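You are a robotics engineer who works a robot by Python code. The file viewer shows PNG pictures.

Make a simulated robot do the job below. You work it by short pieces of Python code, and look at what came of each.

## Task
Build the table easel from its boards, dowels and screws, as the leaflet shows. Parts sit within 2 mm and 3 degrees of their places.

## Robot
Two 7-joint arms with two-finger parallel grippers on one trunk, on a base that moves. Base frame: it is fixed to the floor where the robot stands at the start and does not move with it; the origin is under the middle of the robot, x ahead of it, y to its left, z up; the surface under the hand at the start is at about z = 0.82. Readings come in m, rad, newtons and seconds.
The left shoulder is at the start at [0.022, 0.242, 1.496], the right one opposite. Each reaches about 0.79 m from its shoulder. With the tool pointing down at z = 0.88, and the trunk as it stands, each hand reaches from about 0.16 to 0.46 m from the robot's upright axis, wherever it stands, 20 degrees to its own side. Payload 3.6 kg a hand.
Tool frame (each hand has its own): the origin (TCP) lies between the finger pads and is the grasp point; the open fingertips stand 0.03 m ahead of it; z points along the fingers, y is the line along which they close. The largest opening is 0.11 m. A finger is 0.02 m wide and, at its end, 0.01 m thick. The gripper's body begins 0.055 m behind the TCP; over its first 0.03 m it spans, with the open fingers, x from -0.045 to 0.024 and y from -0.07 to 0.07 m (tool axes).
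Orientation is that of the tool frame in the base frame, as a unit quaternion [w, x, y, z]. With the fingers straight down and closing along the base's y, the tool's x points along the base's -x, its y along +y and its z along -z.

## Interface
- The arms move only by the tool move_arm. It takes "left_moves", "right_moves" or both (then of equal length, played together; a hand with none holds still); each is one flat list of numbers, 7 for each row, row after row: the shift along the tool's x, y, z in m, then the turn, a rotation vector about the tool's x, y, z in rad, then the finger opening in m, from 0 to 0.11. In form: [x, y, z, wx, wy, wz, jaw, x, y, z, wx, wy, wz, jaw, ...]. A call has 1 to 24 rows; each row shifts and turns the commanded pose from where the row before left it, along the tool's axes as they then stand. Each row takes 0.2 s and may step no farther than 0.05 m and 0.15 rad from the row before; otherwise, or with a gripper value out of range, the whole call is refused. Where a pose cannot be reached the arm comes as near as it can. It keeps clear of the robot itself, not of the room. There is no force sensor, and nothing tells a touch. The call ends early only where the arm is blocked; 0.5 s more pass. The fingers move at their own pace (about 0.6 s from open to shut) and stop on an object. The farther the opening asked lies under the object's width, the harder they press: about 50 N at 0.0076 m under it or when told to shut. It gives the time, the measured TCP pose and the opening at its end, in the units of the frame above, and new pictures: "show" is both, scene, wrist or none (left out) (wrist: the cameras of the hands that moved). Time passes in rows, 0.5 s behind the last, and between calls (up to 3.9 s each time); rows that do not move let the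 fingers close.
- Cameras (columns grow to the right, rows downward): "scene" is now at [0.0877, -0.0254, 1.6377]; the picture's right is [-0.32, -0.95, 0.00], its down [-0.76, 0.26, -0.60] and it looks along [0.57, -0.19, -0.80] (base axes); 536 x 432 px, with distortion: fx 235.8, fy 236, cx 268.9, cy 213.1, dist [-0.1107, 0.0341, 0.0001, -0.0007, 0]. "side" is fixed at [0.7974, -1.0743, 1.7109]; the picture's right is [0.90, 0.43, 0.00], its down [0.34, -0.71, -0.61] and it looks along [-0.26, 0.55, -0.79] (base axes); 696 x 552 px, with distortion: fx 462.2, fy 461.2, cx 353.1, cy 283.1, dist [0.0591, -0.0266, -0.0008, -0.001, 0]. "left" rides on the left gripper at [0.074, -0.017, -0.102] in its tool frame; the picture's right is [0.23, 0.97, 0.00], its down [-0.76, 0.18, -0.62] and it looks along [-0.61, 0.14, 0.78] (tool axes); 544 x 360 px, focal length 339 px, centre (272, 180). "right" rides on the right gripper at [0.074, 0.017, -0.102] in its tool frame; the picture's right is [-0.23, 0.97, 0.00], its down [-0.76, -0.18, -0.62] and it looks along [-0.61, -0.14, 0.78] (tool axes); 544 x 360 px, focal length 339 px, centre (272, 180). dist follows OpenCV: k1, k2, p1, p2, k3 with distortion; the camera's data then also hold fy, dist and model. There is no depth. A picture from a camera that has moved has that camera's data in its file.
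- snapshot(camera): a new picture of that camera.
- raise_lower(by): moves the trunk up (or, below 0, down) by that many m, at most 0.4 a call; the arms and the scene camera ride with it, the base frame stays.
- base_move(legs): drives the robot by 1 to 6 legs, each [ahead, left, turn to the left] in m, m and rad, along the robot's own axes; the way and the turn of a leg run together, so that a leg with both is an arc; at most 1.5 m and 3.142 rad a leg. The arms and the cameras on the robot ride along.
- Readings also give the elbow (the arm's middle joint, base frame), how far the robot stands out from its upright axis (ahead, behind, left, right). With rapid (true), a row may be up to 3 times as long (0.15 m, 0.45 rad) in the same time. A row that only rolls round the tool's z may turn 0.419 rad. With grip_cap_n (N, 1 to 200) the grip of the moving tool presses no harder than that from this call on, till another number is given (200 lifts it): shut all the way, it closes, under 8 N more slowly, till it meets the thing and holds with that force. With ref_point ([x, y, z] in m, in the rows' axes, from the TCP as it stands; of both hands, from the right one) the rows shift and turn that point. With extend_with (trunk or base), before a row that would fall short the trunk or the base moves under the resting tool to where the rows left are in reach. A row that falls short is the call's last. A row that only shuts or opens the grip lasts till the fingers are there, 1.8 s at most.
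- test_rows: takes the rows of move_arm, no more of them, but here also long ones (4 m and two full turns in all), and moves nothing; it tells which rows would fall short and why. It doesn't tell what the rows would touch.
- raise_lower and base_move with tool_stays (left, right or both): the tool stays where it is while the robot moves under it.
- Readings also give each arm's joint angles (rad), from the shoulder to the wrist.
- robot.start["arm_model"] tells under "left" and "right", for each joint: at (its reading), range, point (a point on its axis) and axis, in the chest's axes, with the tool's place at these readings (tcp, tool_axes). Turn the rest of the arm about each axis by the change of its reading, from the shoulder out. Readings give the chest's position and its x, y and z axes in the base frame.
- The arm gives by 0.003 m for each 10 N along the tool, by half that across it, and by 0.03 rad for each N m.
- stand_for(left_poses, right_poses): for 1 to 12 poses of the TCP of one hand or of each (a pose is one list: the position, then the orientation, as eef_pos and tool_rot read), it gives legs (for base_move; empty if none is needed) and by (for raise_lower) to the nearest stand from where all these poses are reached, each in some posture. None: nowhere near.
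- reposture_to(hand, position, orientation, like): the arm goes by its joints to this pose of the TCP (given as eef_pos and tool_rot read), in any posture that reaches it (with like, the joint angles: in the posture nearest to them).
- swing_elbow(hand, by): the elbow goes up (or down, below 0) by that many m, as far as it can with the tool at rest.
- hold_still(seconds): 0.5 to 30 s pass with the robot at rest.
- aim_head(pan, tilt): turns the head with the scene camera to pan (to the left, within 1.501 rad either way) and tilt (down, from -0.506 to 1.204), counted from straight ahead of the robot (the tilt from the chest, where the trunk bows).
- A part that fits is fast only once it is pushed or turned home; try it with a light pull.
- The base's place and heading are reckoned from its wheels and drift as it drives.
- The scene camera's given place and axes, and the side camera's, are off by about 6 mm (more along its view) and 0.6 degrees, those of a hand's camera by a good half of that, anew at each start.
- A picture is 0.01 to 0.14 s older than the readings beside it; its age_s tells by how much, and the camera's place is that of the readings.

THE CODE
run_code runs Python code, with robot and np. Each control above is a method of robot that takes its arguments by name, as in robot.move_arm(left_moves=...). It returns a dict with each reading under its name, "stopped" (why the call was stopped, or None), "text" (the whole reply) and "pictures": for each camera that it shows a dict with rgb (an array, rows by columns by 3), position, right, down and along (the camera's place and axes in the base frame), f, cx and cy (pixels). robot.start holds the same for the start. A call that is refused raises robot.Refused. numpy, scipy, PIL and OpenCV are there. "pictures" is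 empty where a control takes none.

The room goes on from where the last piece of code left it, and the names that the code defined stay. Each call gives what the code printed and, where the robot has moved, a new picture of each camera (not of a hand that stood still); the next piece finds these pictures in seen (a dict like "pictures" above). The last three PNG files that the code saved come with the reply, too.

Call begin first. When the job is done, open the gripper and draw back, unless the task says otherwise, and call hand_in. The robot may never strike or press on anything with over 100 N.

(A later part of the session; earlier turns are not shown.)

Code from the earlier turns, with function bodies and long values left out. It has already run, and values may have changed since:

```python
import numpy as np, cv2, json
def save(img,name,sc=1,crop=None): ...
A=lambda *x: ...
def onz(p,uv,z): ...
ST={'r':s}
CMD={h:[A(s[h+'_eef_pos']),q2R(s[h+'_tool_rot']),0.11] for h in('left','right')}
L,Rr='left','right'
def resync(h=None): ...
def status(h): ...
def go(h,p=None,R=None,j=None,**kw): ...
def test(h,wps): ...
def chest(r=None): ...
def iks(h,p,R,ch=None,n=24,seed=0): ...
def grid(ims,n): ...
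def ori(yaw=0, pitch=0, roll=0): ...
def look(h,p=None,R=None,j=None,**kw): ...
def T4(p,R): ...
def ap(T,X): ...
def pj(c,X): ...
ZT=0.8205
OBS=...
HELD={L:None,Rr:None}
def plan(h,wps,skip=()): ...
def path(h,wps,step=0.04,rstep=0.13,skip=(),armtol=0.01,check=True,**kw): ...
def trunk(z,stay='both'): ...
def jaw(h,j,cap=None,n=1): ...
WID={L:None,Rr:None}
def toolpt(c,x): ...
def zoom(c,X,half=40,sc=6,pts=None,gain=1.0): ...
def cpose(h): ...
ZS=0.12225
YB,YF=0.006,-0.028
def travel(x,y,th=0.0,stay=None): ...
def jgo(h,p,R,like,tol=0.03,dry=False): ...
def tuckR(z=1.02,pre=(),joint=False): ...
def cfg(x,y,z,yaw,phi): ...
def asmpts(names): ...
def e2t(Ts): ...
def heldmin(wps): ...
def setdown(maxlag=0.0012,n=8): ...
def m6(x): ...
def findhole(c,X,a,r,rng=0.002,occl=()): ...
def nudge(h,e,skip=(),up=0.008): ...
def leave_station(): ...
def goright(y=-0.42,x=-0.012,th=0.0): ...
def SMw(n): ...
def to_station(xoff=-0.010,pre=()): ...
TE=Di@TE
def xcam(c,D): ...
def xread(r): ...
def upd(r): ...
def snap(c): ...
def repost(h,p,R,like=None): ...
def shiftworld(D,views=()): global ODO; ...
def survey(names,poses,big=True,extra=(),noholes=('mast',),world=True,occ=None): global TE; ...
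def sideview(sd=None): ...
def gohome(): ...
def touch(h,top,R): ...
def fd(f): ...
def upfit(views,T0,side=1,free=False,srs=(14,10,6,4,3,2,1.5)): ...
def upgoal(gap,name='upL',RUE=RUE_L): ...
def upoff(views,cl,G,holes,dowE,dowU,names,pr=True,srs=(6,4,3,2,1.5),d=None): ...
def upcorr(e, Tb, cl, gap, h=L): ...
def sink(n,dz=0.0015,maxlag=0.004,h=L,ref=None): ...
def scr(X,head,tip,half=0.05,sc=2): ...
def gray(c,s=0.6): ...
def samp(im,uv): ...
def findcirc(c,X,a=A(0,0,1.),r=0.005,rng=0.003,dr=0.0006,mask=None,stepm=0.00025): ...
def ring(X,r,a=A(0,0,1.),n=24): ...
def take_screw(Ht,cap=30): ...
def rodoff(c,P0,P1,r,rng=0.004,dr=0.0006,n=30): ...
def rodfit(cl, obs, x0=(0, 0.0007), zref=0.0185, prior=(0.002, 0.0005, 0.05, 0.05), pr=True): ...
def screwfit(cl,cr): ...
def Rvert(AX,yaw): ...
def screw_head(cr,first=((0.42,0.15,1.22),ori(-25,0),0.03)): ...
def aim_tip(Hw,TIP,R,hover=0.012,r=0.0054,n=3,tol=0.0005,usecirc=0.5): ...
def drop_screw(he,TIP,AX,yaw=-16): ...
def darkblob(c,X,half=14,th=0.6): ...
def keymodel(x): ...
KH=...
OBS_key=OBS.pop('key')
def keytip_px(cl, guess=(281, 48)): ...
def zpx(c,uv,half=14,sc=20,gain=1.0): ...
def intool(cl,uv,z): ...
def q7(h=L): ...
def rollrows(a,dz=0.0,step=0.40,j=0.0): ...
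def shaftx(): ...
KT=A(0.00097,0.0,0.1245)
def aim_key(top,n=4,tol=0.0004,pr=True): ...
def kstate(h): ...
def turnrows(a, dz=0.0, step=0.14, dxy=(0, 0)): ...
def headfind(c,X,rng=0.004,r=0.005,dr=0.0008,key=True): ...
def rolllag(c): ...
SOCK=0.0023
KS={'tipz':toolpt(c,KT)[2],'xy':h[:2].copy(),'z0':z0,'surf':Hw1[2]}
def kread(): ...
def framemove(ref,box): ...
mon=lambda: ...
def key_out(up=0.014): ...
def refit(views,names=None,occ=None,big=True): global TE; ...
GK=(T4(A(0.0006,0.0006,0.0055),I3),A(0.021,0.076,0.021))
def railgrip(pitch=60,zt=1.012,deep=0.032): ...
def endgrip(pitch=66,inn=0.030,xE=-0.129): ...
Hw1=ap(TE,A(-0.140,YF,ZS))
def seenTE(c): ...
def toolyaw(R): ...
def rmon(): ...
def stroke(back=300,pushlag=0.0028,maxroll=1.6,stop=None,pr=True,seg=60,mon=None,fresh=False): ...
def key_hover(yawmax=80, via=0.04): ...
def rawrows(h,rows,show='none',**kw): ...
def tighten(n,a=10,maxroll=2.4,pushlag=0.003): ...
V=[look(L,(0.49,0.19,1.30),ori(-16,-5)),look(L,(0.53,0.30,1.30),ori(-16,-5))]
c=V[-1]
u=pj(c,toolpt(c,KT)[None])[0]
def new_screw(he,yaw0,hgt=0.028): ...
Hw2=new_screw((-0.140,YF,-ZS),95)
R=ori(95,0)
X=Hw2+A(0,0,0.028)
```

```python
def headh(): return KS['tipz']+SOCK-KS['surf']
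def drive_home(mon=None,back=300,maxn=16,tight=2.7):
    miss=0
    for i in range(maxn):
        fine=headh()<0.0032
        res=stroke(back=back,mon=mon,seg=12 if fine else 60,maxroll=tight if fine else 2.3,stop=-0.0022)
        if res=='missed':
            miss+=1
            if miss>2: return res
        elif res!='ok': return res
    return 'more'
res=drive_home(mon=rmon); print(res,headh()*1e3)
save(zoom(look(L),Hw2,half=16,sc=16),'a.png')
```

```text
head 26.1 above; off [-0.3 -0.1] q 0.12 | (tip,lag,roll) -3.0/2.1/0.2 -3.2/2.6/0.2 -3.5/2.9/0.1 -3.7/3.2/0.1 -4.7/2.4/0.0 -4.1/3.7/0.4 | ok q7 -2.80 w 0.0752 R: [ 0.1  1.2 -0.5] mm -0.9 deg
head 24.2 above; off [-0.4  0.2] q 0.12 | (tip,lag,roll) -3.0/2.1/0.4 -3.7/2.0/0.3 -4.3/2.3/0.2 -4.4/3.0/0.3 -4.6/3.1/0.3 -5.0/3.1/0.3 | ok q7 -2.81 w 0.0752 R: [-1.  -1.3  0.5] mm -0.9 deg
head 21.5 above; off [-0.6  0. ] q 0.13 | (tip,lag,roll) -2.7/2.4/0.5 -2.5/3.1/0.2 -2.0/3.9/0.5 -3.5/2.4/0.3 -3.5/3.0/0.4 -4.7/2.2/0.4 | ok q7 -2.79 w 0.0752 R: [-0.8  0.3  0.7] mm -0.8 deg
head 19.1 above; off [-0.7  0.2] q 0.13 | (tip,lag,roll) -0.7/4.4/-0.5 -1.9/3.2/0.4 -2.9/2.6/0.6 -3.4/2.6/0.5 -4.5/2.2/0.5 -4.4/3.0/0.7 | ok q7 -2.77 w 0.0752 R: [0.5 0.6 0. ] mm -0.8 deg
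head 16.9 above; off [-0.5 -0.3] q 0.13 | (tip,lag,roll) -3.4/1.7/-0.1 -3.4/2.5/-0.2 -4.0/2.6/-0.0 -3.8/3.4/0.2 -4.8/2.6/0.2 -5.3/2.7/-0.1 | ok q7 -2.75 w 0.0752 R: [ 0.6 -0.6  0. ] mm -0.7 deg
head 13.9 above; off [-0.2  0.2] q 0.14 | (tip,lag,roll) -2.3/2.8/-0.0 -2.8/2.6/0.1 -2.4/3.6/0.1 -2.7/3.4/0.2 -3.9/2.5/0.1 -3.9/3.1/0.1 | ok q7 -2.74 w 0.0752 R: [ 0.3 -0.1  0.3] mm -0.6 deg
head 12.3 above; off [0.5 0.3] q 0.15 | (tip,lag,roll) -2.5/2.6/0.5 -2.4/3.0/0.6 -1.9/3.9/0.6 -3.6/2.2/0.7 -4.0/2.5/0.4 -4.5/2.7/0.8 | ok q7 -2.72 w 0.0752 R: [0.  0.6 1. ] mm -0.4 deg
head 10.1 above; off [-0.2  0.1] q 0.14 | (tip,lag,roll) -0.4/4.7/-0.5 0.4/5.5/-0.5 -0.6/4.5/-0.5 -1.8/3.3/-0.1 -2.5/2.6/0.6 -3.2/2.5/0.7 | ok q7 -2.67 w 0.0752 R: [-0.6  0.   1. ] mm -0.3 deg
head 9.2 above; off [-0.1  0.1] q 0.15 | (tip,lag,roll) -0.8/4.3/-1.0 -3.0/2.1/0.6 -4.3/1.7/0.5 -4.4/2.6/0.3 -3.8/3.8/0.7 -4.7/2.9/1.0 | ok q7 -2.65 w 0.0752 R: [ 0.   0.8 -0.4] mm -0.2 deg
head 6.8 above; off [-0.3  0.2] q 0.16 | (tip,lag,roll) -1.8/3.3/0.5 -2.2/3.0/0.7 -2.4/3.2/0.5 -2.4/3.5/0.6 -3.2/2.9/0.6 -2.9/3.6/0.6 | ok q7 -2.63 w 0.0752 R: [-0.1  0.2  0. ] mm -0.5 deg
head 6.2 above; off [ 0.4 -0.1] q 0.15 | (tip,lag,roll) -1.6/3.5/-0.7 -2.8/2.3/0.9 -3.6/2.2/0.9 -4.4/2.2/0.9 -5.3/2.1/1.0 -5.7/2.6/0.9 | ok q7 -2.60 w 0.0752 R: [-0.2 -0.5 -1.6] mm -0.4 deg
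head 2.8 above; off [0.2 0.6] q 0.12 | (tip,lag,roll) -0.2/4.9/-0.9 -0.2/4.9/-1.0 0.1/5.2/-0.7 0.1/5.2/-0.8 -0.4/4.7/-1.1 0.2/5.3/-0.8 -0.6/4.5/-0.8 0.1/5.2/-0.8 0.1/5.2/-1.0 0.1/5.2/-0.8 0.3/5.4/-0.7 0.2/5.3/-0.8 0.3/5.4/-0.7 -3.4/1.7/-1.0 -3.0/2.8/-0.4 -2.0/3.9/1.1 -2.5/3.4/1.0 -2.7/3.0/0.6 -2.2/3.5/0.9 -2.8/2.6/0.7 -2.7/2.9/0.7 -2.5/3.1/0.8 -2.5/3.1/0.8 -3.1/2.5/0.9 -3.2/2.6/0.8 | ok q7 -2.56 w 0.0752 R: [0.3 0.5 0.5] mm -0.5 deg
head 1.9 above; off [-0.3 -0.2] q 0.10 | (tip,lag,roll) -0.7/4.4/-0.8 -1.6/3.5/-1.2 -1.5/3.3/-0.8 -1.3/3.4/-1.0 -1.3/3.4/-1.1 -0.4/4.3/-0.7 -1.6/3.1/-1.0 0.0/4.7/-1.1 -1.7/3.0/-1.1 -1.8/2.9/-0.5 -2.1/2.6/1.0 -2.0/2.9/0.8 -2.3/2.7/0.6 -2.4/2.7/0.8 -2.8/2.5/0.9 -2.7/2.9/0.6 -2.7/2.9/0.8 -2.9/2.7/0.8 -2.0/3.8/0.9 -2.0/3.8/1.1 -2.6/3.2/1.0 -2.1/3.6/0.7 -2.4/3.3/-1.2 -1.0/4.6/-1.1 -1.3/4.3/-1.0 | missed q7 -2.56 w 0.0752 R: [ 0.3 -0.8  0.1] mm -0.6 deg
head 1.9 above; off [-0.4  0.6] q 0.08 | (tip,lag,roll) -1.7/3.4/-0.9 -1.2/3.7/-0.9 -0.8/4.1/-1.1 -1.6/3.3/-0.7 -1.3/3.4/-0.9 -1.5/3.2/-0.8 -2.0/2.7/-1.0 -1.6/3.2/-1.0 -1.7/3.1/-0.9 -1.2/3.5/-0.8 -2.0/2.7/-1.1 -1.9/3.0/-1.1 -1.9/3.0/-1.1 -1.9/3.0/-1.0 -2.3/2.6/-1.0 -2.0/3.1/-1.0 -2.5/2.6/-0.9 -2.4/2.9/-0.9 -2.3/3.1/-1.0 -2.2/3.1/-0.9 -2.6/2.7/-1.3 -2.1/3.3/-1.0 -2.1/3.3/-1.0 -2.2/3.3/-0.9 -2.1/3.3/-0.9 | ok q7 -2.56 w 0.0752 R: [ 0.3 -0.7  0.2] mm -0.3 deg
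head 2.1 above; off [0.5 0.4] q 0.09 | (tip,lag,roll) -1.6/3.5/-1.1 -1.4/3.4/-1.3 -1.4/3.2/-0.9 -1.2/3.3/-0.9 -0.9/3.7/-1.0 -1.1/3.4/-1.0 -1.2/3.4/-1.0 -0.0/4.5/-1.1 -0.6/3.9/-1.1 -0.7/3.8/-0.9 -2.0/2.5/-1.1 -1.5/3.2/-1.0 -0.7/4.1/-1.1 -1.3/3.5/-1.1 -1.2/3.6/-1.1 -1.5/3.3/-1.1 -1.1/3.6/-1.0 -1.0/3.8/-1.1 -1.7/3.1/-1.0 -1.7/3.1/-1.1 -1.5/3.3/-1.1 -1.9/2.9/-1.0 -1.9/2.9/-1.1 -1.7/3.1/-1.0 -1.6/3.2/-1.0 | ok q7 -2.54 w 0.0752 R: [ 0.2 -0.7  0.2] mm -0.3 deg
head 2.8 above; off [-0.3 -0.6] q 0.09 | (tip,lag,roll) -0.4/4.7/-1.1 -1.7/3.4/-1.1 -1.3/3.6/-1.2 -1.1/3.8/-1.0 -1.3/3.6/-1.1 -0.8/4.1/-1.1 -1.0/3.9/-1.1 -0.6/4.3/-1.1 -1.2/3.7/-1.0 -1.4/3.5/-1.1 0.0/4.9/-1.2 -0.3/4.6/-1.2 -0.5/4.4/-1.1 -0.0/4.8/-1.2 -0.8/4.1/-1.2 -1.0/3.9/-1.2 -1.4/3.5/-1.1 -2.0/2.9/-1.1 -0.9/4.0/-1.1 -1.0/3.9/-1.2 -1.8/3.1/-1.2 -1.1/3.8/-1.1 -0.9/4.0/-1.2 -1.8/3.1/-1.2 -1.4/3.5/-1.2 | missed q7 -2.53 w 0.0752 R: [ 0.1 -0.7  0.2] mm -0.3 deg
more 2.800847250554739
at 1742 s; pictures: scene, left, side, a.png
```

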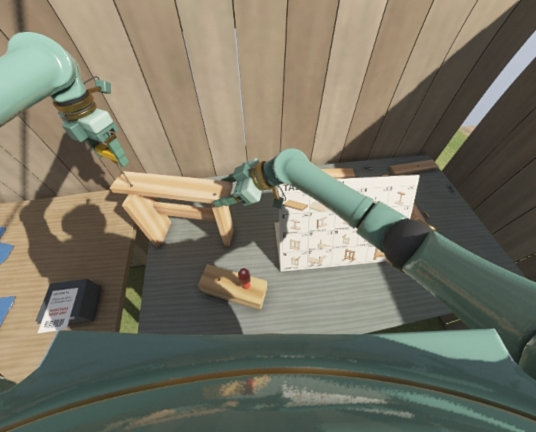

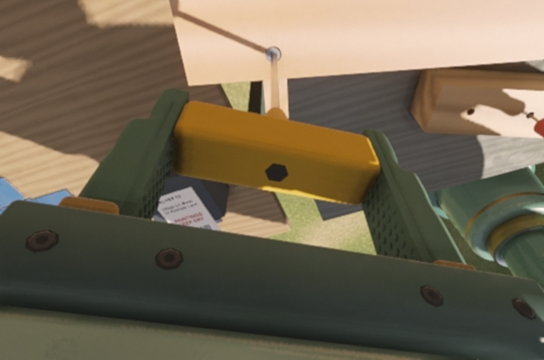

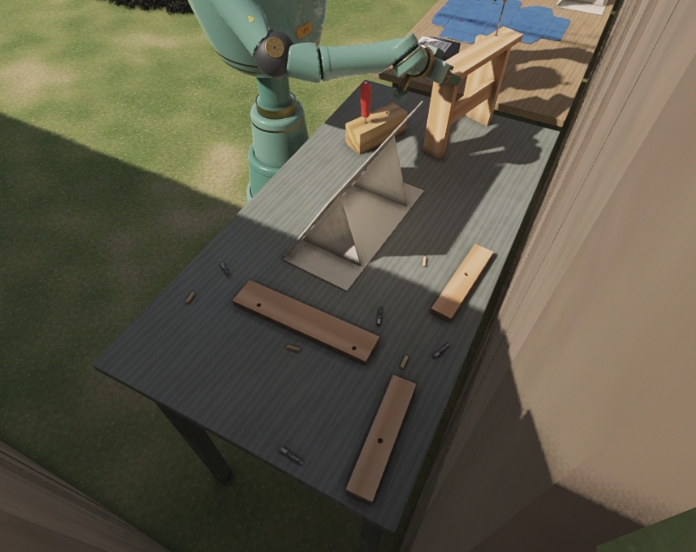

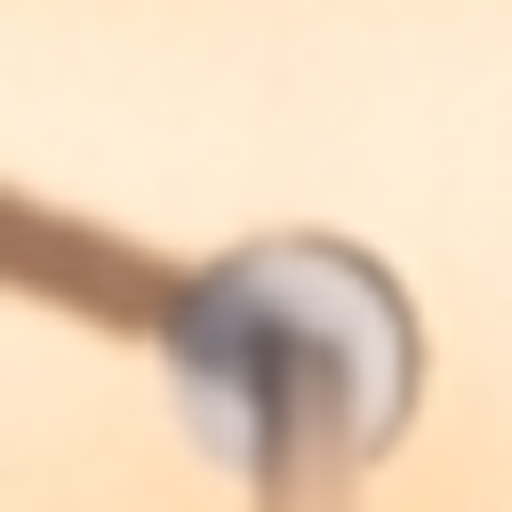

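```python
KS['tipz']=KS['surf']+0.0012-SOCK
key_out(0.035)
c1=look(L)
rawrows(L,turnrows(-np.radians(200),step=0.4)); c2=look(L)
u=pj(c2,toolpt(c2,KT)[None])[0]; print('model tip px',u,'mark',darkblob(c2,toolpt(c2,A(0,0,-0.005))))
X=A(*KS['xy'],KS['surf']+0.001)
for c in (c1,c2):
    hh=headfind(c,X); print('head',hh,headfind.q,'tilt',np.degrees(c['R'][:2,2]),'err',(c['P']-CMD[L][0])*1e3)
print(Hw2,KS)
save(grid([zpx(c2,u),zoom(c1,X,half=14,sc=20),zoom(c2,X,half=14,sc=20)],3),'a.png')
```

```text
model tip px [273.2374  56.1399] mark [276.256  172.2017]
head [0.5744 0.3604 1.0847] 0.083420634 tilt [-0.3326 -0.3754] err [-3.1089 -1.4177  3.3574]
head [0.5732 0.3607 1.0847] 0.06501285 tilt [-0.3229 -0.6405] err [-1.1384 -2.9199  3.5526]
[0.5775 0.3589 1.0837] {'tipz': np.float64(1.0825616075102267), 'xy': array([0.5754, 0.3596]), 'z0': np.float64(0.12467874224860709), 'surf': np.float64(1.0836616075102266), 'phase': np.float64(143.779642730577)}
origin px 259 42 (px = origin + zoomed/20 - 0.5)
at 1747 s; pictures: scene, left, side, a.png
```

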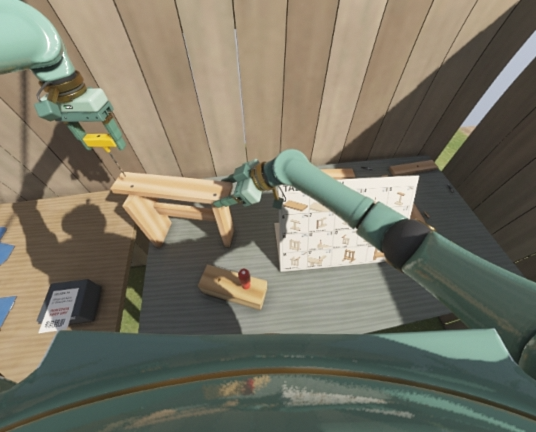

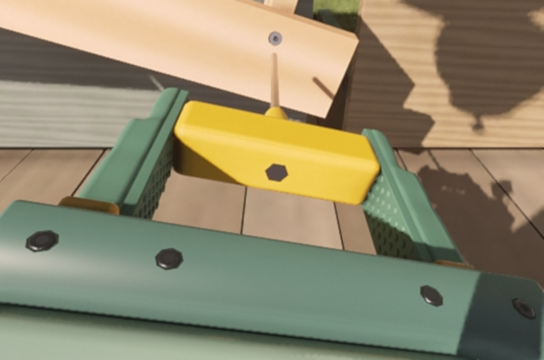

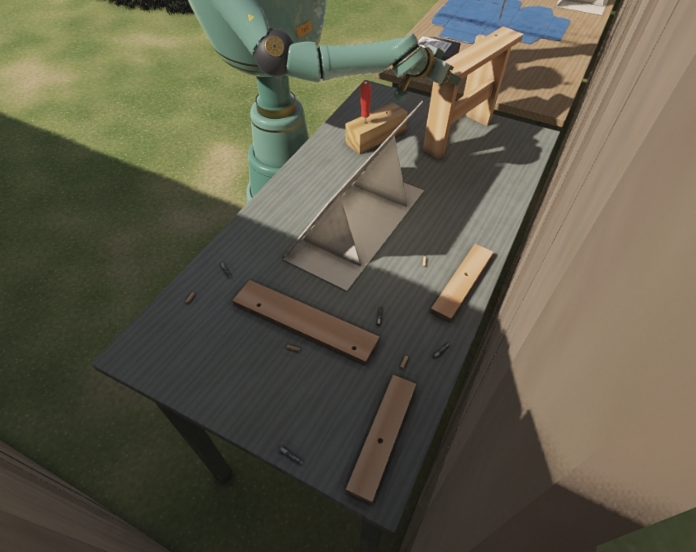

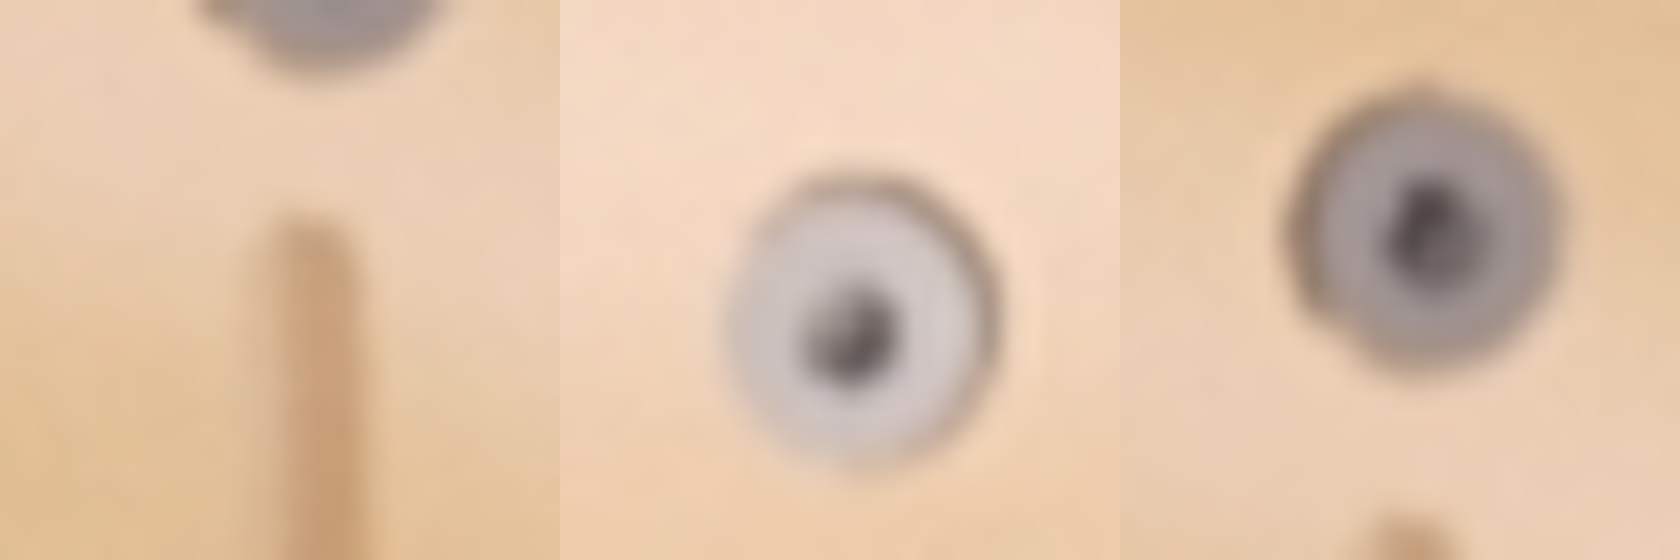

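```python
KT=A(0.0016,0.0002,0.1245)
def rl(c): return rolllag(c)-KS.get('r0',0)
def key_out(up=0.014):
    t,lag,c=kread(); headz=KS['tipz']+SOCK
    rawrows(L,turnrows(-np.radians(1.0+1.3*max(rl(c),0)),dz=-max(lag-0.001,0),step=0.05))
    u=(headz+up)-(CMD[L][0][2]-KS['z0'])
    n=max(1,int(np.ceil(u/0.008))); rawrows(L,[[0,0,-u/n,0,0,0,0.0]]*n)
def stroke(back=300,pushlag=0.003,maxroll=2.3,stop=None,pr=True,seg=60,mon=None,fresh=False):
    headz=KS['tipz']+SOCK
    if not fresh:
        key_out(0.012)
        rawrows(L,[[0,0,0,0,0,0,0.0]]+turnrows(-np.radians(back+30),step=0.4)+[[0,0,0,0,0,0,0.0]]+turnrows(np.radians(16),step=0.14),show='wrist')
    else:
        rawrows(L,turnrows(np.radians(16),step=0.14),show='wrist')
    X=A(*KS['xy'],headz); zs=[]; rs=[]
    for k in range(5):
        c=cpose(L); hh=headfind(c,X); e=hh-toolpt(c,KT); zs.append(CMD[L][0][2]-toolpt(c,KT)[2]); rs.append(rolllag(c))
        if (np.linalg.norm(e[:2])<0.0006 and k>0) or k==4: break
        rawrows(L,turnrows(-np.radians(16),dxy=0.7*e[:2])+[[0,0,0,0,0,0,0.0]]+turnrows(np.radians(16)),show='wrist')
    KS['z0']=np.mean(zs); KS['r0']=np.mean(rs)
    stroke.im=zoom(c,X,half=16,sc=8,pts=np.vstack([ring(hh,0.005),toolpt(c,KT)[None]]))
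    msg='head %.1f; off %s q %.2f z0 %.1f r0 %.1f'%((headz-KS['surf'])*1e3,np.round(e[:2]*1e3,1),headfind.q,(KS['z0']-KT[2])*1e3,KS['r0'])
    if headfind.q<0.04 or np.linalg.norm(e[:2])>0.0015: print(msg); save(stroke.im,'a.png',2); raise RuntimeError('head not found')
    KS['xy']=hh[:2].copy()
    dn=(CMD[L][0][2]-KS['z0'])-headz
    a0=min(24,seg)
    rows=turnrows(np.radians(4),dz=(dn-0.001)/2,dxy=0.6*e[:2])+turnrows(np.radians(4),dz=(dn-0.001)/2)+turnrows(np.radians(8),dz=0.003,step=0.05)+turnrows(np.radians(a0),dz=SOCK+pushlag-0.002,step=0.08)
    rawrows(L,rows,show='wrist'); done=a0+2
    t,lag,c=kread(); log=[((t[2]-headz)*1e3,lag*1e3,rl(c))]
    res='ok'; deep=headz-KS['surf']<0.017
    def engaged(): return rl(c)>0.55 if deep else t[2]-headz<-0.0013
    while done<back-1:
        if rl(c)>maxroll: res='torque'; break
        a=min(seg,back-done) if done>30 else min(34,seg)
        feed=0.003*a/360+np.clip(0.4*(pushlag-lag),-0.0005,0.001) if engaged() else 0
        rawrows(L,turnrows(np.radians(a),dz=feed,step=0.14 if abs(feed)>0.001 and a<40 else 0.2),show='wrist'); done+=a
        t,lag,c=kread(); log.append(((t[2]-headz)*1e3,lag*1e3,rl(c)))
        if np.linalg.norm(t[:2]-KS['xy'])>0.0045: res='side'; break
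        if stop is not None and engaged() and t[2]+SOCK-KS['surf']<stop: res='stop'; break
    if rl(c)>maxroll: res='torque'
    if engaged(): KS['tipz']=min(t[2],KS['tipz']); KS['phase']=toolyaw(c['R'])
    else: res='missed'
    fm=mon() if mon else ''
    if pr: print(msg,'|',' '.join('%.1f/%.1f/%.1f'%l for l in log),'|',res,'q7 %.2f'%q7(),fm)
    return res
resync(L); CMD[L][2]=0.0
KS['xy']=A(0.574,0.3605); KS['tipz']=KS['surf']+0.0008-SOCK; KS['phase']=143.8
key_hover(yawmax=100)
res=stroke(fresh=True,back=240,seg=12,maxroll=2.9,stop=-0.0022,mon=rmon)
print(res,headh()*1e3)
save(grid([stroke.im,zoom(look(L),A(*KS['xy'],KS['surf']),half=16,sc=8)],2),'a.png',2)
```

```text
start yaw 55.8 q7 1.97
head 0.8; off [-0.2 -0. ] q 0.08 z0 -0.5 r0 0.3 | -3.1/2.2/0.0 -3.5/1.8/2.4 -4.5/1.4/1.9 -4.0/2.6/2.0 -3.2/3.6/2.1 -3.3/3.4/2.4 -3.2/3.5/2.6 -4.3/2.3/3.2 | torque q7 -0.09 R: [-0.3  0.4  0.5] mm -1.0 deg
torque -1.1840901001987092
at 1762 s; pictures: scene, left, side, a.png
```

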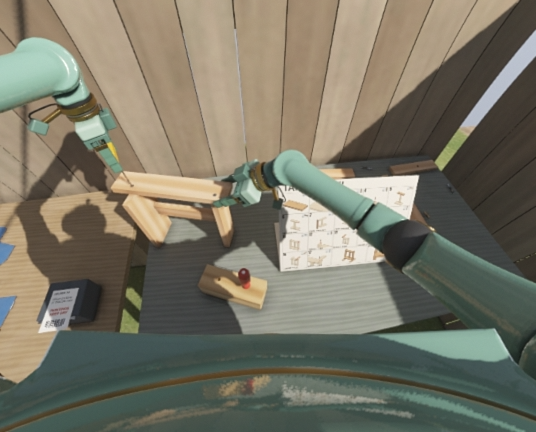

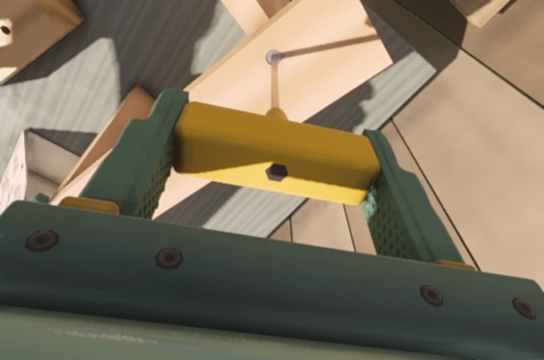

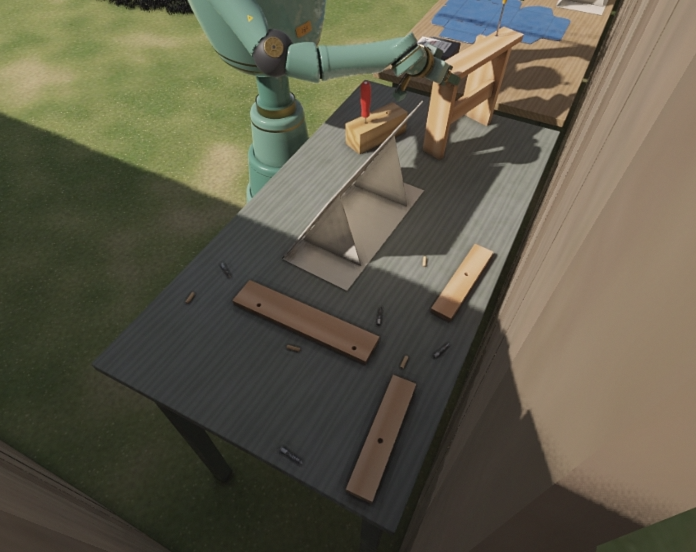

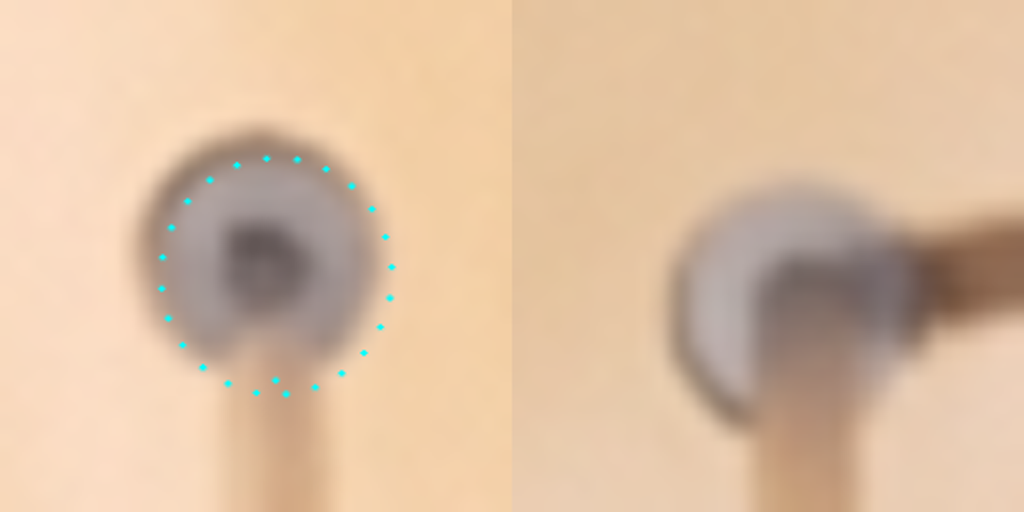

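```python
def tighten(n,a=10,maxroll=2.4,pushlag=0.003,mon=None):
    for i in range(n):
        t,lag,c=kread()
        rawrows(L,turnrows(np.radians(a),dz=0.003*a/360+np.clip(0.3*(pushlag-lag),-0.0005,0.0005),step=0.06),show='wrist')
        t,lag,c=kread()
        print('head %.1f lag %.1f roll %.1f q7 %.2f w %.4f'%((t[2]+SOCK-KS['surf'])*1e3,lag*1e3,rl(c),q7(),ST['r']['left_width']),mon() if mon else '')
        KS['tipz']=t[2]; KS['phase']=toolyaw(c['R'])
        if rl(c)>maxroll or q7()<-2.8: break
tighten(1,a=6,mon=rmon)
```

```text
head -0.9 lag 2.8 roll 3.7 q7 -0.18 w 0.0752 R: [-0.9  0.8  0. ] mm -1.1 deg
at 1762 s; pictures: scene, left, side
```

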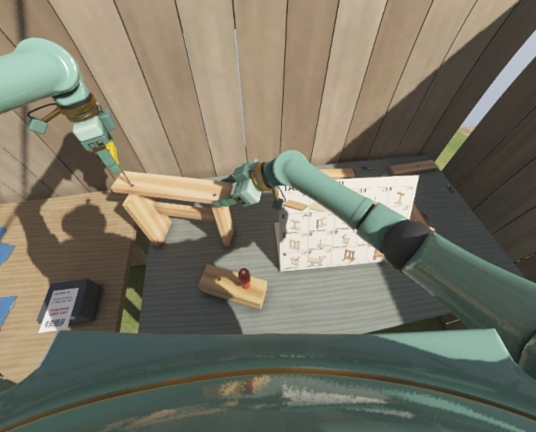

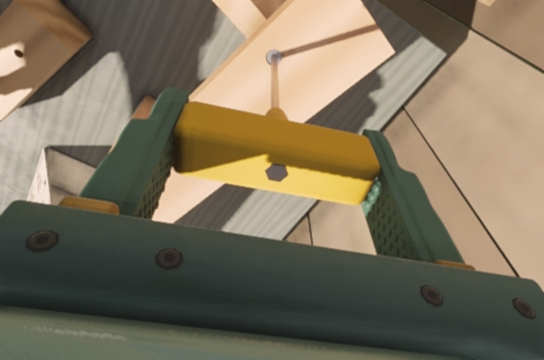

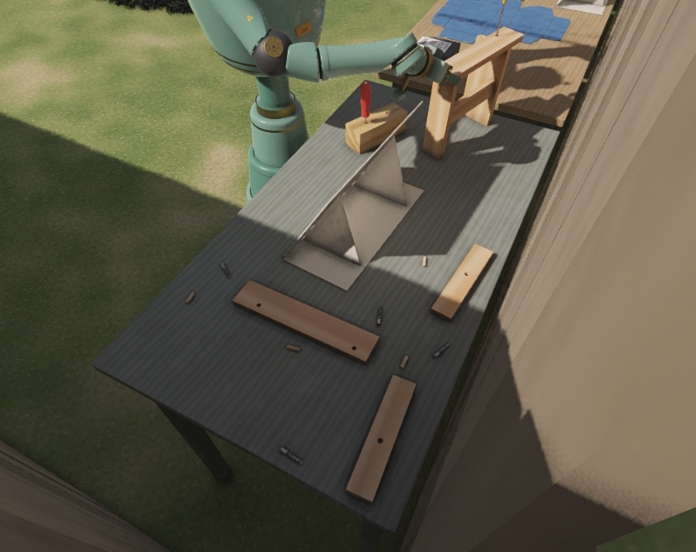

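```python
rawrows(L,turnrows(-np.radians(3),step=0.03),show='wrist')
key_out(0.06)
resync(L); CMD[L][2]=0.0
jaw(Rr,0.10); WID[Rr]=0
path(Rr,[(CMD[Rr][0]+A(0,0,0.05),None),((0.43,0.04,1.16),ori(60,57)),((0.30,-0.09,1.10),ori(58,45)),((0.27,-0.14,1.05),ori(50,15))],quiet=True,skip=('upL','rail'))
V=[look(L,(0.53,0.30,1.30),ori(-16,-5)),look(L,(0.49,0.19,1.30),ori(-16,-5))]
refit(V,occ=[GK])
def key_back():
    Rk=ori(-116.7,0)
    path(L,[((0.40,0.18,1.25),ori(-70,0)),(KH+A(0,0,0.12)-Rk@KT,Rk)],quiet=True)
    c=look(L,KH+A(0,0,0.03)-Rk@KT,Rk)
    for i in range(3):
        hh=findhole(c,KH,A(0,0,1.),0.005)
        e=hh-toolpt(c,KT); e[2]=0; print('hole',hh,'off',np.round(e*1e3,1))
        key_back.im=zoom(c,KH,half=20,sc=12,pts=np.vstack([ring(hh,0.005),toolpt(c,KT)[None]]))
        if np.linalg.norm(e)<0.001: break
        c=look(L,CMD[L][0]+e)
    return hh,c
hh,c=key_back(); save(key_back.im,'a.png')
```

```text
frame moved [-1.4  0.5 14.8]
fit n 714 med px 0.22 in 0.85 x [ 0.03 -0.03  0.07  0.4  -0.6  -0.1 ] sd [0.45 0.45 0.28 1.25 1.5  1.15]
hole [0.3395 0.1592 0.891 ] off [2.  1.7 0. ]
hole [0.3397 0.16   0.891 ] off [-0.2 -0.1  0. ]
at 1780 s; pictures: scene, right, left, side, s.png, a.png
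```

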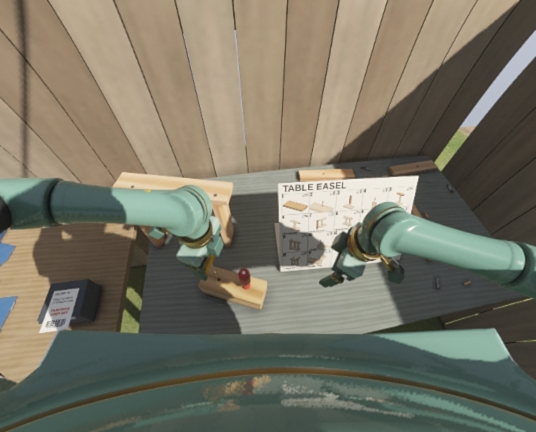

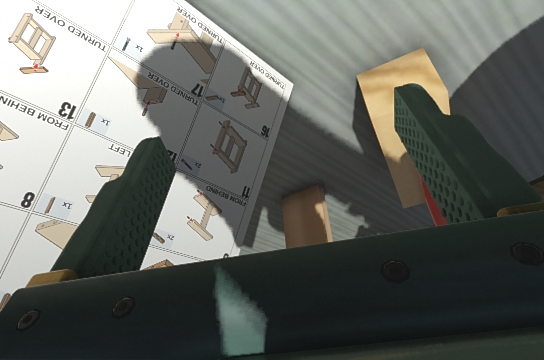

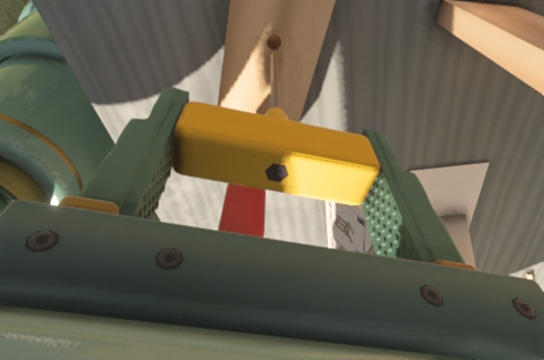

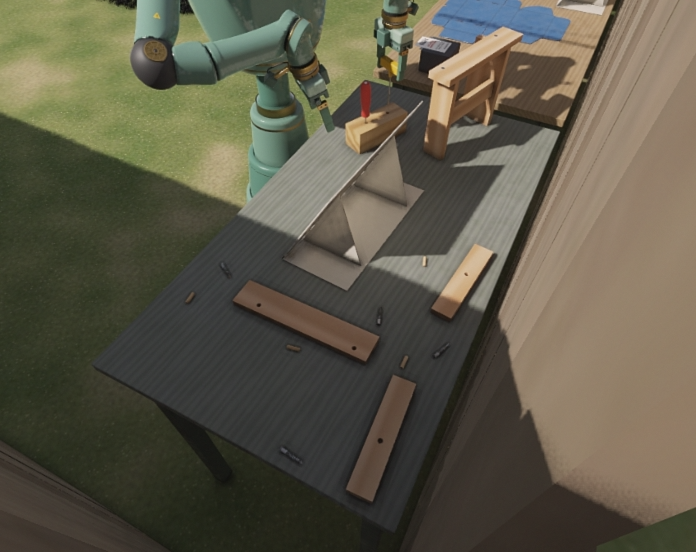

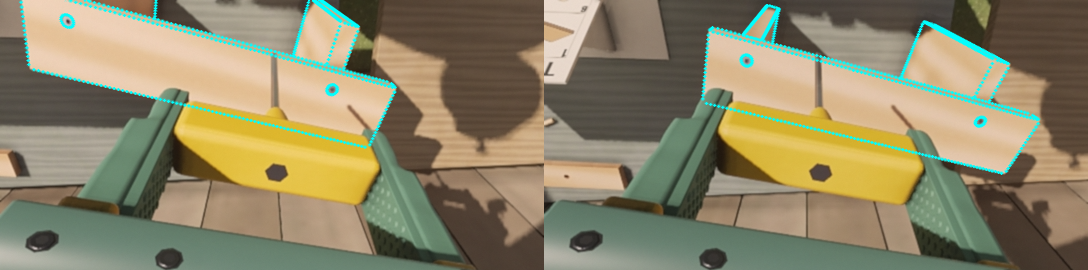

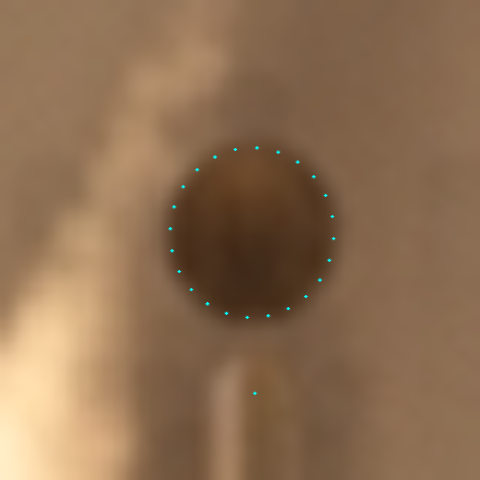

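```python
def key_drop(hh,c):
    global KH
    KH=hh.copy(); KS['z0']=CMD[L][0][2]-toolpt(c,KT)[2]
    go(L,CMD[L][0]-A(0,0,toolpt(c,KT)[2]-(KH[2]-0.004)),step=0.012,quiet=True,check=False,show='wrist')
    t,lag,c=kread(); print('depth %.1f lag %.1f'%((KH[2]-t[2])*1e3,lag*1e3))
    if lag>0.002: raise RuntimeError('key not in hole')
    go(L,CMD[L][0]-A(0,0,0.054),step=0.012,quiet=True,check=False,show='wrist')
    for i in range(6):
        t,lag,c=kread(); print('depth %.1f lag %.1f'%((KH[2]-t[2])*1e3,lag*1e3))
        if lag>0.0013: break
        go(L,CMD[L][0]-A(0,0,0.002),quiet=True,check=False,show='wrist')
    go(L,CMD[L][0]+A(0,0,max(lag-0.0003,0)),quiet=True,check=False)
    jaw(L,0.085); jaw(L,0.11); WID[L]=0; HELD[L]=None
    c=look(L,CMD[L][0]+A(0,0,0.055),step=0.02,check=False)
    OBS['key']=OBS_key
    return c
c=key_drop(hh,c)
uv=darkblob(c,A(KH[0],KH[1],0.957),half=20); print(onz(c,uv,0.957))
```

```text
Traceback (most recent call last):
  File "code182", line 4, in key_drop
    go(L,CMD[L][0]-A(0,0,toolpt(c,KT)[2]-(KH[2]-0.004)),step=0.012,quiet=True,check=False,show='wrist')
    ~~^^^^^^^^^^^^^^^^^^^^^^^^^^^^^^^^^^^^^^^^^^^^^^^^^^^^^^^^^^^^^^^^^^^^^^^^^^^^^^^^^^^^^^^^^^^^^^^^^
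  File "code3", line 45, in go
    def go(h,p=None,R=None,j=None,**kw): return path(h,[(p,R,j)],**kw)
                                                ~~~~^^^^^^^^^^^^^^^^^^
  File "code31", line 30, in path
    return _path1(h,wps,step,rstep,skip,**kw)
  File "code26", line 48, in path
    if bad: raise RuntimeError('clearance %s'%bad)
            ^^^^^^^^^^^^^^^^^^^^^^^^^^^^^^^^^^^^^^
RuntimeError: clearance {'holder': -0.0061}
at 1780 s; pictures: none, as the robot has not moved
```

```python
def key_drop(hh,c):
    global KH
    kw=dict(quiet=True,check=False,skip=('holder','table','key'))
    KH=hh.copy(); KS['z0']=CMD[L][0][2]-toolpt(c,KT)[2]
    go(L,CMD[L][0]-A(0,0,toolpt(c,KT)[2]-(KH[2]-0.004)),step=0.012,show='wrist',**kw)
    t,lag,c=kread(); print('depth %.1f lag %.1f'%((KH[2]-t[2])*1e3,lag*1e3))
    if lag>0.002: raise RuntimeError('key not in hole')
    go(L,CMD[L][0]-A(0,0,0.054),step=0.012,show='wrist',**kw)
    for i in range(6):
        t,lag,c=kread(); print('depth %.1f lag %.1f'%((KH[2]-t[2])*1e3,lag*1e3))
        if lag>0.0013: break
        go(L,CMD[L][0]-A(0,0,0.002),show='wrist',**kw)
    go(L,CMD[L][0]+A(0,0,max(lag-0.0003,0)),**kw)
    jaw(L,0.085); jaw(L,0.11); WID[L]=0; HELD[L]=None
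    c=look(L,CMD[L][0]+A(0,0,0.055),step=0.02,check=False)
    OBS['key']=OBS_key
    return c
c=key_drop(hh,c)
uv=darkblob(c,A(KH[0],KH[1],0.957),half=20); print(onz(c,uv,0.957))
```

```text
depth 3.9 lag 0.1
depth 58.3 lag -0.3
depth 59.7 lag 0.3
depth 61.4 lag 0.6
depth 63.4 lag 0.6
depth 63.5 lag 2.5
[0.3419 0.1607 0.957 ]
at 1789 s; pictures: scene, left, side
```

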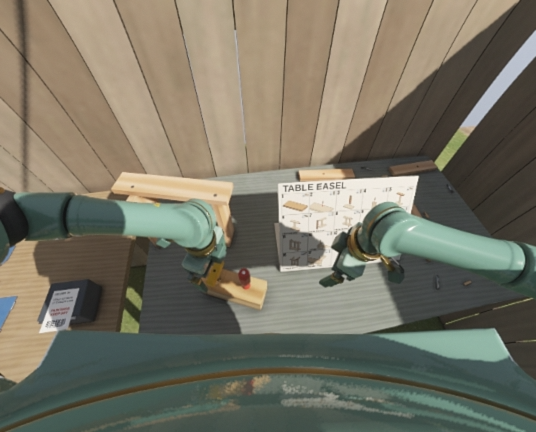

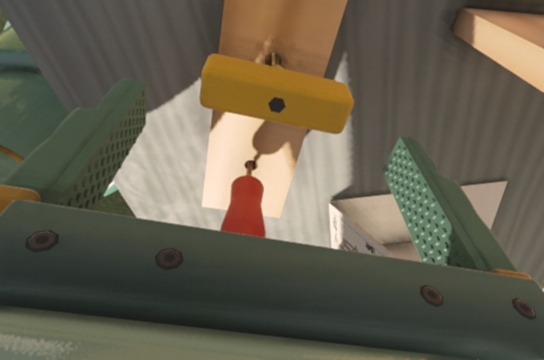

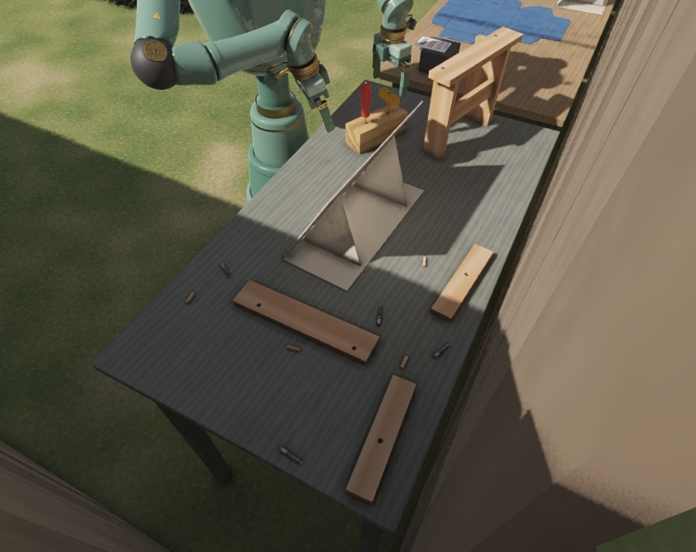

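```python
OBS['key']=(T4(A(0.341,0.161,0.924),OBS_key[0][:3,:3]),OBS_key[1]); OBS_key=OBS['key']
print(TE); yE=np.degrees(np.arctan2(TE[1,1],TE[0,1]))
print(cfg(0.56,0.235,0.9425,yE,90)); print(cfg(0.56,0.235,0.9425,yE,-90))
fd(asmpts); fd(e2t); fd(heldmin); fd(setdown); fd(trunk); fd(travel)
XG=-0.012
# tool pose in E: z along +Y, camera (tool x) toward +X (down in B)
TtE=T4(A(XG,-0.050,-ZS),np.c_[A(1.,0,0),A(0,0,-1.),A(0,1.,0)])
print(np.linalg.det(TtE[:3,:3]))
Tb=TE@TtE; print(Tb)
def Efrom(ptool,yaw,phi):
    T=cfg(0,0,0,yaw,phi); T=T.copy(); T[:3,3]=A(*ptool)-T[:3,:3]@TtE[:3,3]; return T
def lc(xy,yaw):  # C pose with ledge at xy (mast plane)
    T=cfg(0,0,ZT+0.14,yaw,-90).copy(); T[:2,3]=A(*xy)-(T[:3,:3]@A(0,0,-ZS))[:2]; return T
TC=lc((0.53,0.152),-35); Tc=TC@TtE; print(Tc)
for name,T in (('B',Tb),('C',Tc)):
    for zc in (0,-0.05):
        ch=chest(); 
        s=iks(L,T[:3,3]-A(0,0,zc),T[:3,:3]); print(name,zc,[(round(a,2),np.round(q,2).tolist()) for a,q in s[:4]])
```

```text
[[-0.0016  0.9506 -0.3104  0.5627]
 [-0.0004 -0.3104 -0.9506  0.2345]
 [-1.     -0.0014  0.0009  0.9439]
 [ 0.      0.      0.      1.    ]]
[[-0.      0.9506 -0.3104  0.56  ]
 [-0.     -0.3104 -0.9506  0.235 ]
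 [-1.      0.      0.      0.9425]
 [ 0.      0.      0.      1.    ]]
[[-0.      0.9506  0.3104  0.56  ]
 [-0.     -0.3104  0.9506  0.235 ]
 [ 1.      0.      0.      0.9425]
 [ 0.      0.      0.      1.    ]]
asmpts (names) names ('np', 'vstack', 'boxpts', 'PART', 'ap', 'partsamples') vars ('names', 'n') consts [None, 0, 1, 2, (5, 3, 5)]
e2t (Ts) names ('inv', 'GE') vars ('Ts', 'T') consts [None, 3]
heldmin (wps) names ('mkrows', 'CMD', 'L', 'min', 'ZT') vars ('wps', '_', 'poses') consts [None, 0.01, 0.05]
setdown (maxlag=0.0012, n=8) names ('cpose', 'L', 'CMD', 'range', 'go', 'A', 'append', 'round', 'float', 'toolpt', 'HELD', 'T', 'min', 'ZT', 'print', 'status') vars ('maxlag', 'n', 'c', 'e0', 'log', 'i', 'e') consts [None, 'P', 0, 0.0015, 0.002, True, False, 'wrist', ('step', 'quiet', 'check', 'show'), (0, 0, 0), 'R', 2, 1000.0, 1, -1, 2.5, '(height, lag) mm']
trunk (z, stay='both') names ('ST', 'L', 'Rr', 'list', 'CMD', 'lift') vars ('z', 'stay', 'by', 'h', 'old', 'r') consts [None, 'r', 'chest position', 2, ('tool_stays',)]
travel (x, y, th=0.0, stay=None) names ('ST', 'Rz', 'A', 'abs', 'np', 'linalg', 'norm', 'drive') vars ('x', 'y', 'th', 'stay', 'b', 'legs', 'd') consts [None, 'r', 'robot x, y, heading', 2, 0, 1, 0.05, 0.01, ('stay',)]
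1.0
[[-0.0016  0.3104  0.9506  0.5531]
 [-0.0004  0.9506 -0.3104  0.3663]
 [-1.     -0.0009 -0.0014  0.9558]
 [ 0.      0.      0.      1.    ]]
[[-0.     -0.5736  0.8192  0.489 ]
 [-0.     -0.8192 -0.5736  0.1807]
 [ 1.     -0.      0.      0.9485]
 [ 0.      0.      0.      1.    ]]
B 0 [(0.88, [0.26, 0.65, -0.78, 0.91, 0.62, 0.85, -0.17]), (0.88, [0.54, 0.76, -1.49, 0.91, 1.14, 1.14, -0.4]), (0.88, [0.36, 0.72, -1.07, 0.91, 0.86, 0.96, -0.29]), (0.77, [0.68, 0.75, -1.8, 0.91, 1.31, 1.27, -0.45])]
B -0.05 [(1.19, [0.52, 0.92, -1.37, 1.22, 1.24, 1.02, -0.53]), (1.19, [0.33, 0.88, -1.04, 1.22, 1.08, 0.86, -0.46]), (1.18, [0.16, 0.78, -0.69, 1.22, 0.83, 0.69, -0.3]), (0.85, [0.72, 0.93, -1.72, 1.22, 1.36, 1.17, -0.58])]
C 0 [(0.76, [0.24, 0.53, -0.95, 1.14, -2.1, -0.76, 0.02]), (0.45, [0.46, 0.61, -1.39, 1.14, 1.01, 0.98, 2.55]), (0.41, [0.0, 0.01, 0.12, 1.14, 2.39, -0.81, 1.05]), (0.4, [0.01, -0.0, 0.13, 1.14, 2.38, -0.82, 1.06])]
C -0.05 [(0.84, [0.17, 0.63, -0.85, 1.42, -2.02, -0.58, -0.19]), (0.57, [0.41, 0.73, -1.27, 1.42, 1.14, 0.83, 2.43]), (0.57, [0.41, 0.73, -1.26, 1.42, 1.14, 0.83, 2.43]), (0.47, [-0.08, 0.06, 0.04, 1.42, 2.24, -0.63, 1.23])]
at 1789 s; pictures: none, as the robot has not moved
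```

```python
path(L,[(CMD[L][0]+A(0,0,0.07),None),((0.42,0.32,1.17),ori(-50,0),0.05),((0.44,0.41,1.17),ori(-18,10))],quiet=True)
tuckR(z=1.06)
trunk(1.35)
status(L); print(ST['r']['chest position'])
Rb=Tb[:3,:3]; pb=Tb[:3,3]
ph=A(0.46,0.40,1.13)
s=iks(L,ph,Rb); print([(round(a,2),np.round(q,2).tolist()) for a,q in s[:5]])
wps=[(ph,ori(yE,50)),(ph,Rb),(pb-0.09*Rb[:,2],Rb),(pb,Rb)]
plan(L,wps)
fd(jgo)
```

```text
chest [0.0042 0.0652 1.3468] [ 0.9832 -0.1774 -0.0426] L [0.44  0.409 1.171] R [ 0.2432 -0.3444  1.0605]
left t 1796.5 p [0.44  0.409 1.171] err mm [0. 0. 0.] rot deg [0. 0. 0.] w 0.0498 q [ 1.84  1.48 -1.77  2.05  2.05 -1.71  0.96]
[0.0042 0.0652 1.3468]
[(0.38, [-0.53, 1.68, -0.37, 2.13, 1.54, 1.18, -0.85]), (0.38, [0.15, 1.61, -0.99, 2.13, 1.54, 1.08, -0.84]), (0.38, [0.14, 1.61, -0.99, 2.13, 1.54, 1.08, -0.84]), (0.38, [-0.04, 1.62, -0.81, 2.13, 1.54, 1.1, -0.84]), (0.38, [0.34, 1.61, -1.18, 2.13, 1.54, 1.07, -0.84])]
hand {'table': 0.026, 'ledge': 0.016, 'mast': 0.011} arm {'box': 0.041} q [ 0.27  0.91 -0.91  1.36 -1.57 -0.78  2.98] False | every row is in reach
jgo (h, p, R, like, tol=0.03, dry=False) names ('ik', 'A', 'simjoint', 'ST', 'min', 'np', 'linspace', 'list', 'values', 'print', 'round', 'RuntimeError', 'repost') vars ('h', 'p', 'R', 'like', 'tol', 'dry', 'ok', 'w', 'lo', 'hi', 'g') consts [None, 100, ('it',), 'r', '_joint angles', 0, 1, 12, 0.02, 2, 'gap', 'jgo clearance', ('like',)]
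at 1797 s; pictures: scene, right, left, side
```

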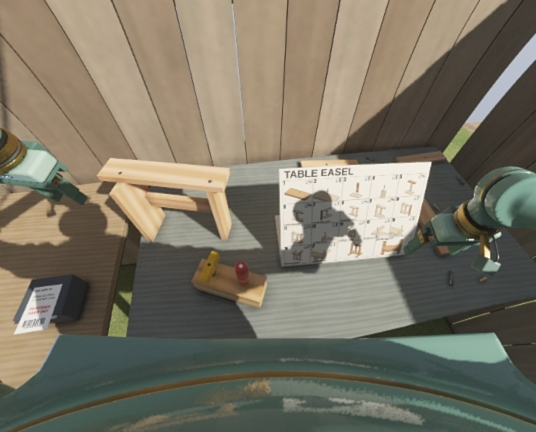

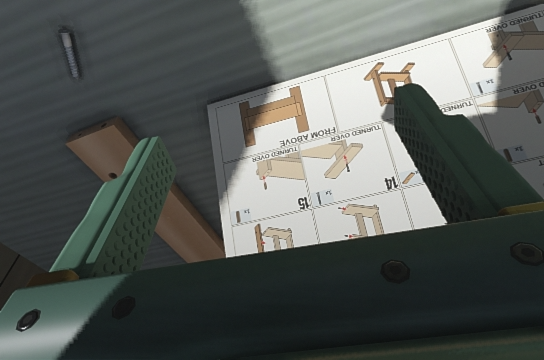

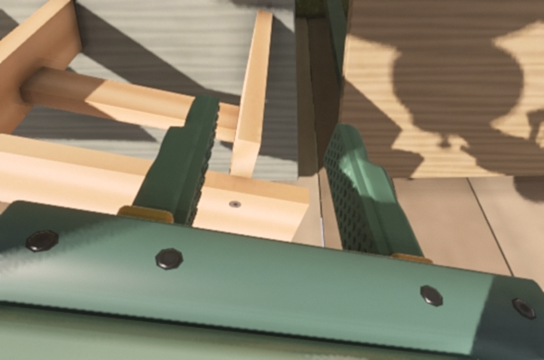

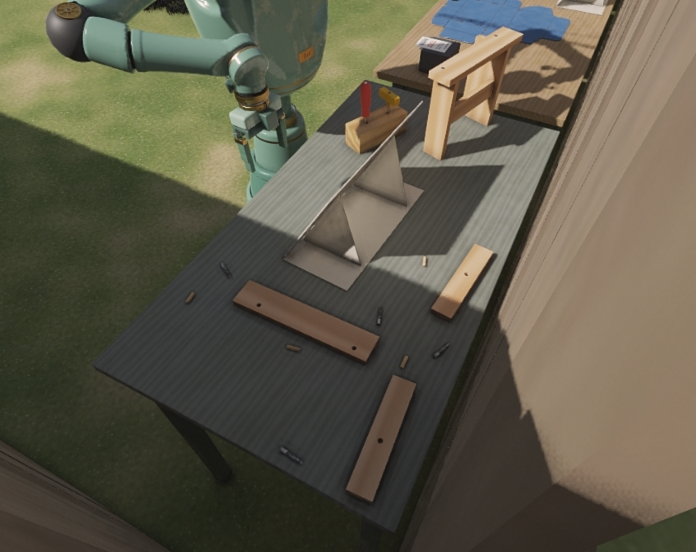

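```python
def flipwps(z=1.035):
    pc=Tc[:3,3]
    seq=[(pb+A(0,0,0.03),yE,88),((pb[0],pb[1]-0.01,1.0),yE,75),((pb[0]-0.01,pb[1]-0.04,z),yE-3,45),((0.52,0.27,z),-26,0),((0.50,0.22,z),-32,-45),((pc[0],pc[1]+0.005,1.02),-35,-75),((pc[0],pc[1],0.985),-35,-89),((pc[0],pc[1],pc[2]+0.02),-35,-90)]
    out=[]
    for p,y,phi in seq:
        T=Efrom(p,y,phi)@TtE; out.append((T[:3,3],T[:3,:3]))
    return out
FW=flipwps()
print(test(L,wps+FW))
qq=[0.4,1.3,-1.2,1.9,1.4,1.05,-0.7]
jgo(L,ph,Rb,qq,dry=True)
```

```text
every row is in reach
True [ 0.35  1.61 -1.19  2.13  1.54  1.07 -0.84] {'box': 0.141, 'ledge': 0.035, 'mast': 0.136, 'rail': 0.137, 'upL': 0.033} [0.4386 0.3151 1.1129] [0.4738 0.4087 1.1716] gap 0.5713333288096111
at 1797 s; pictures: scene, side
```

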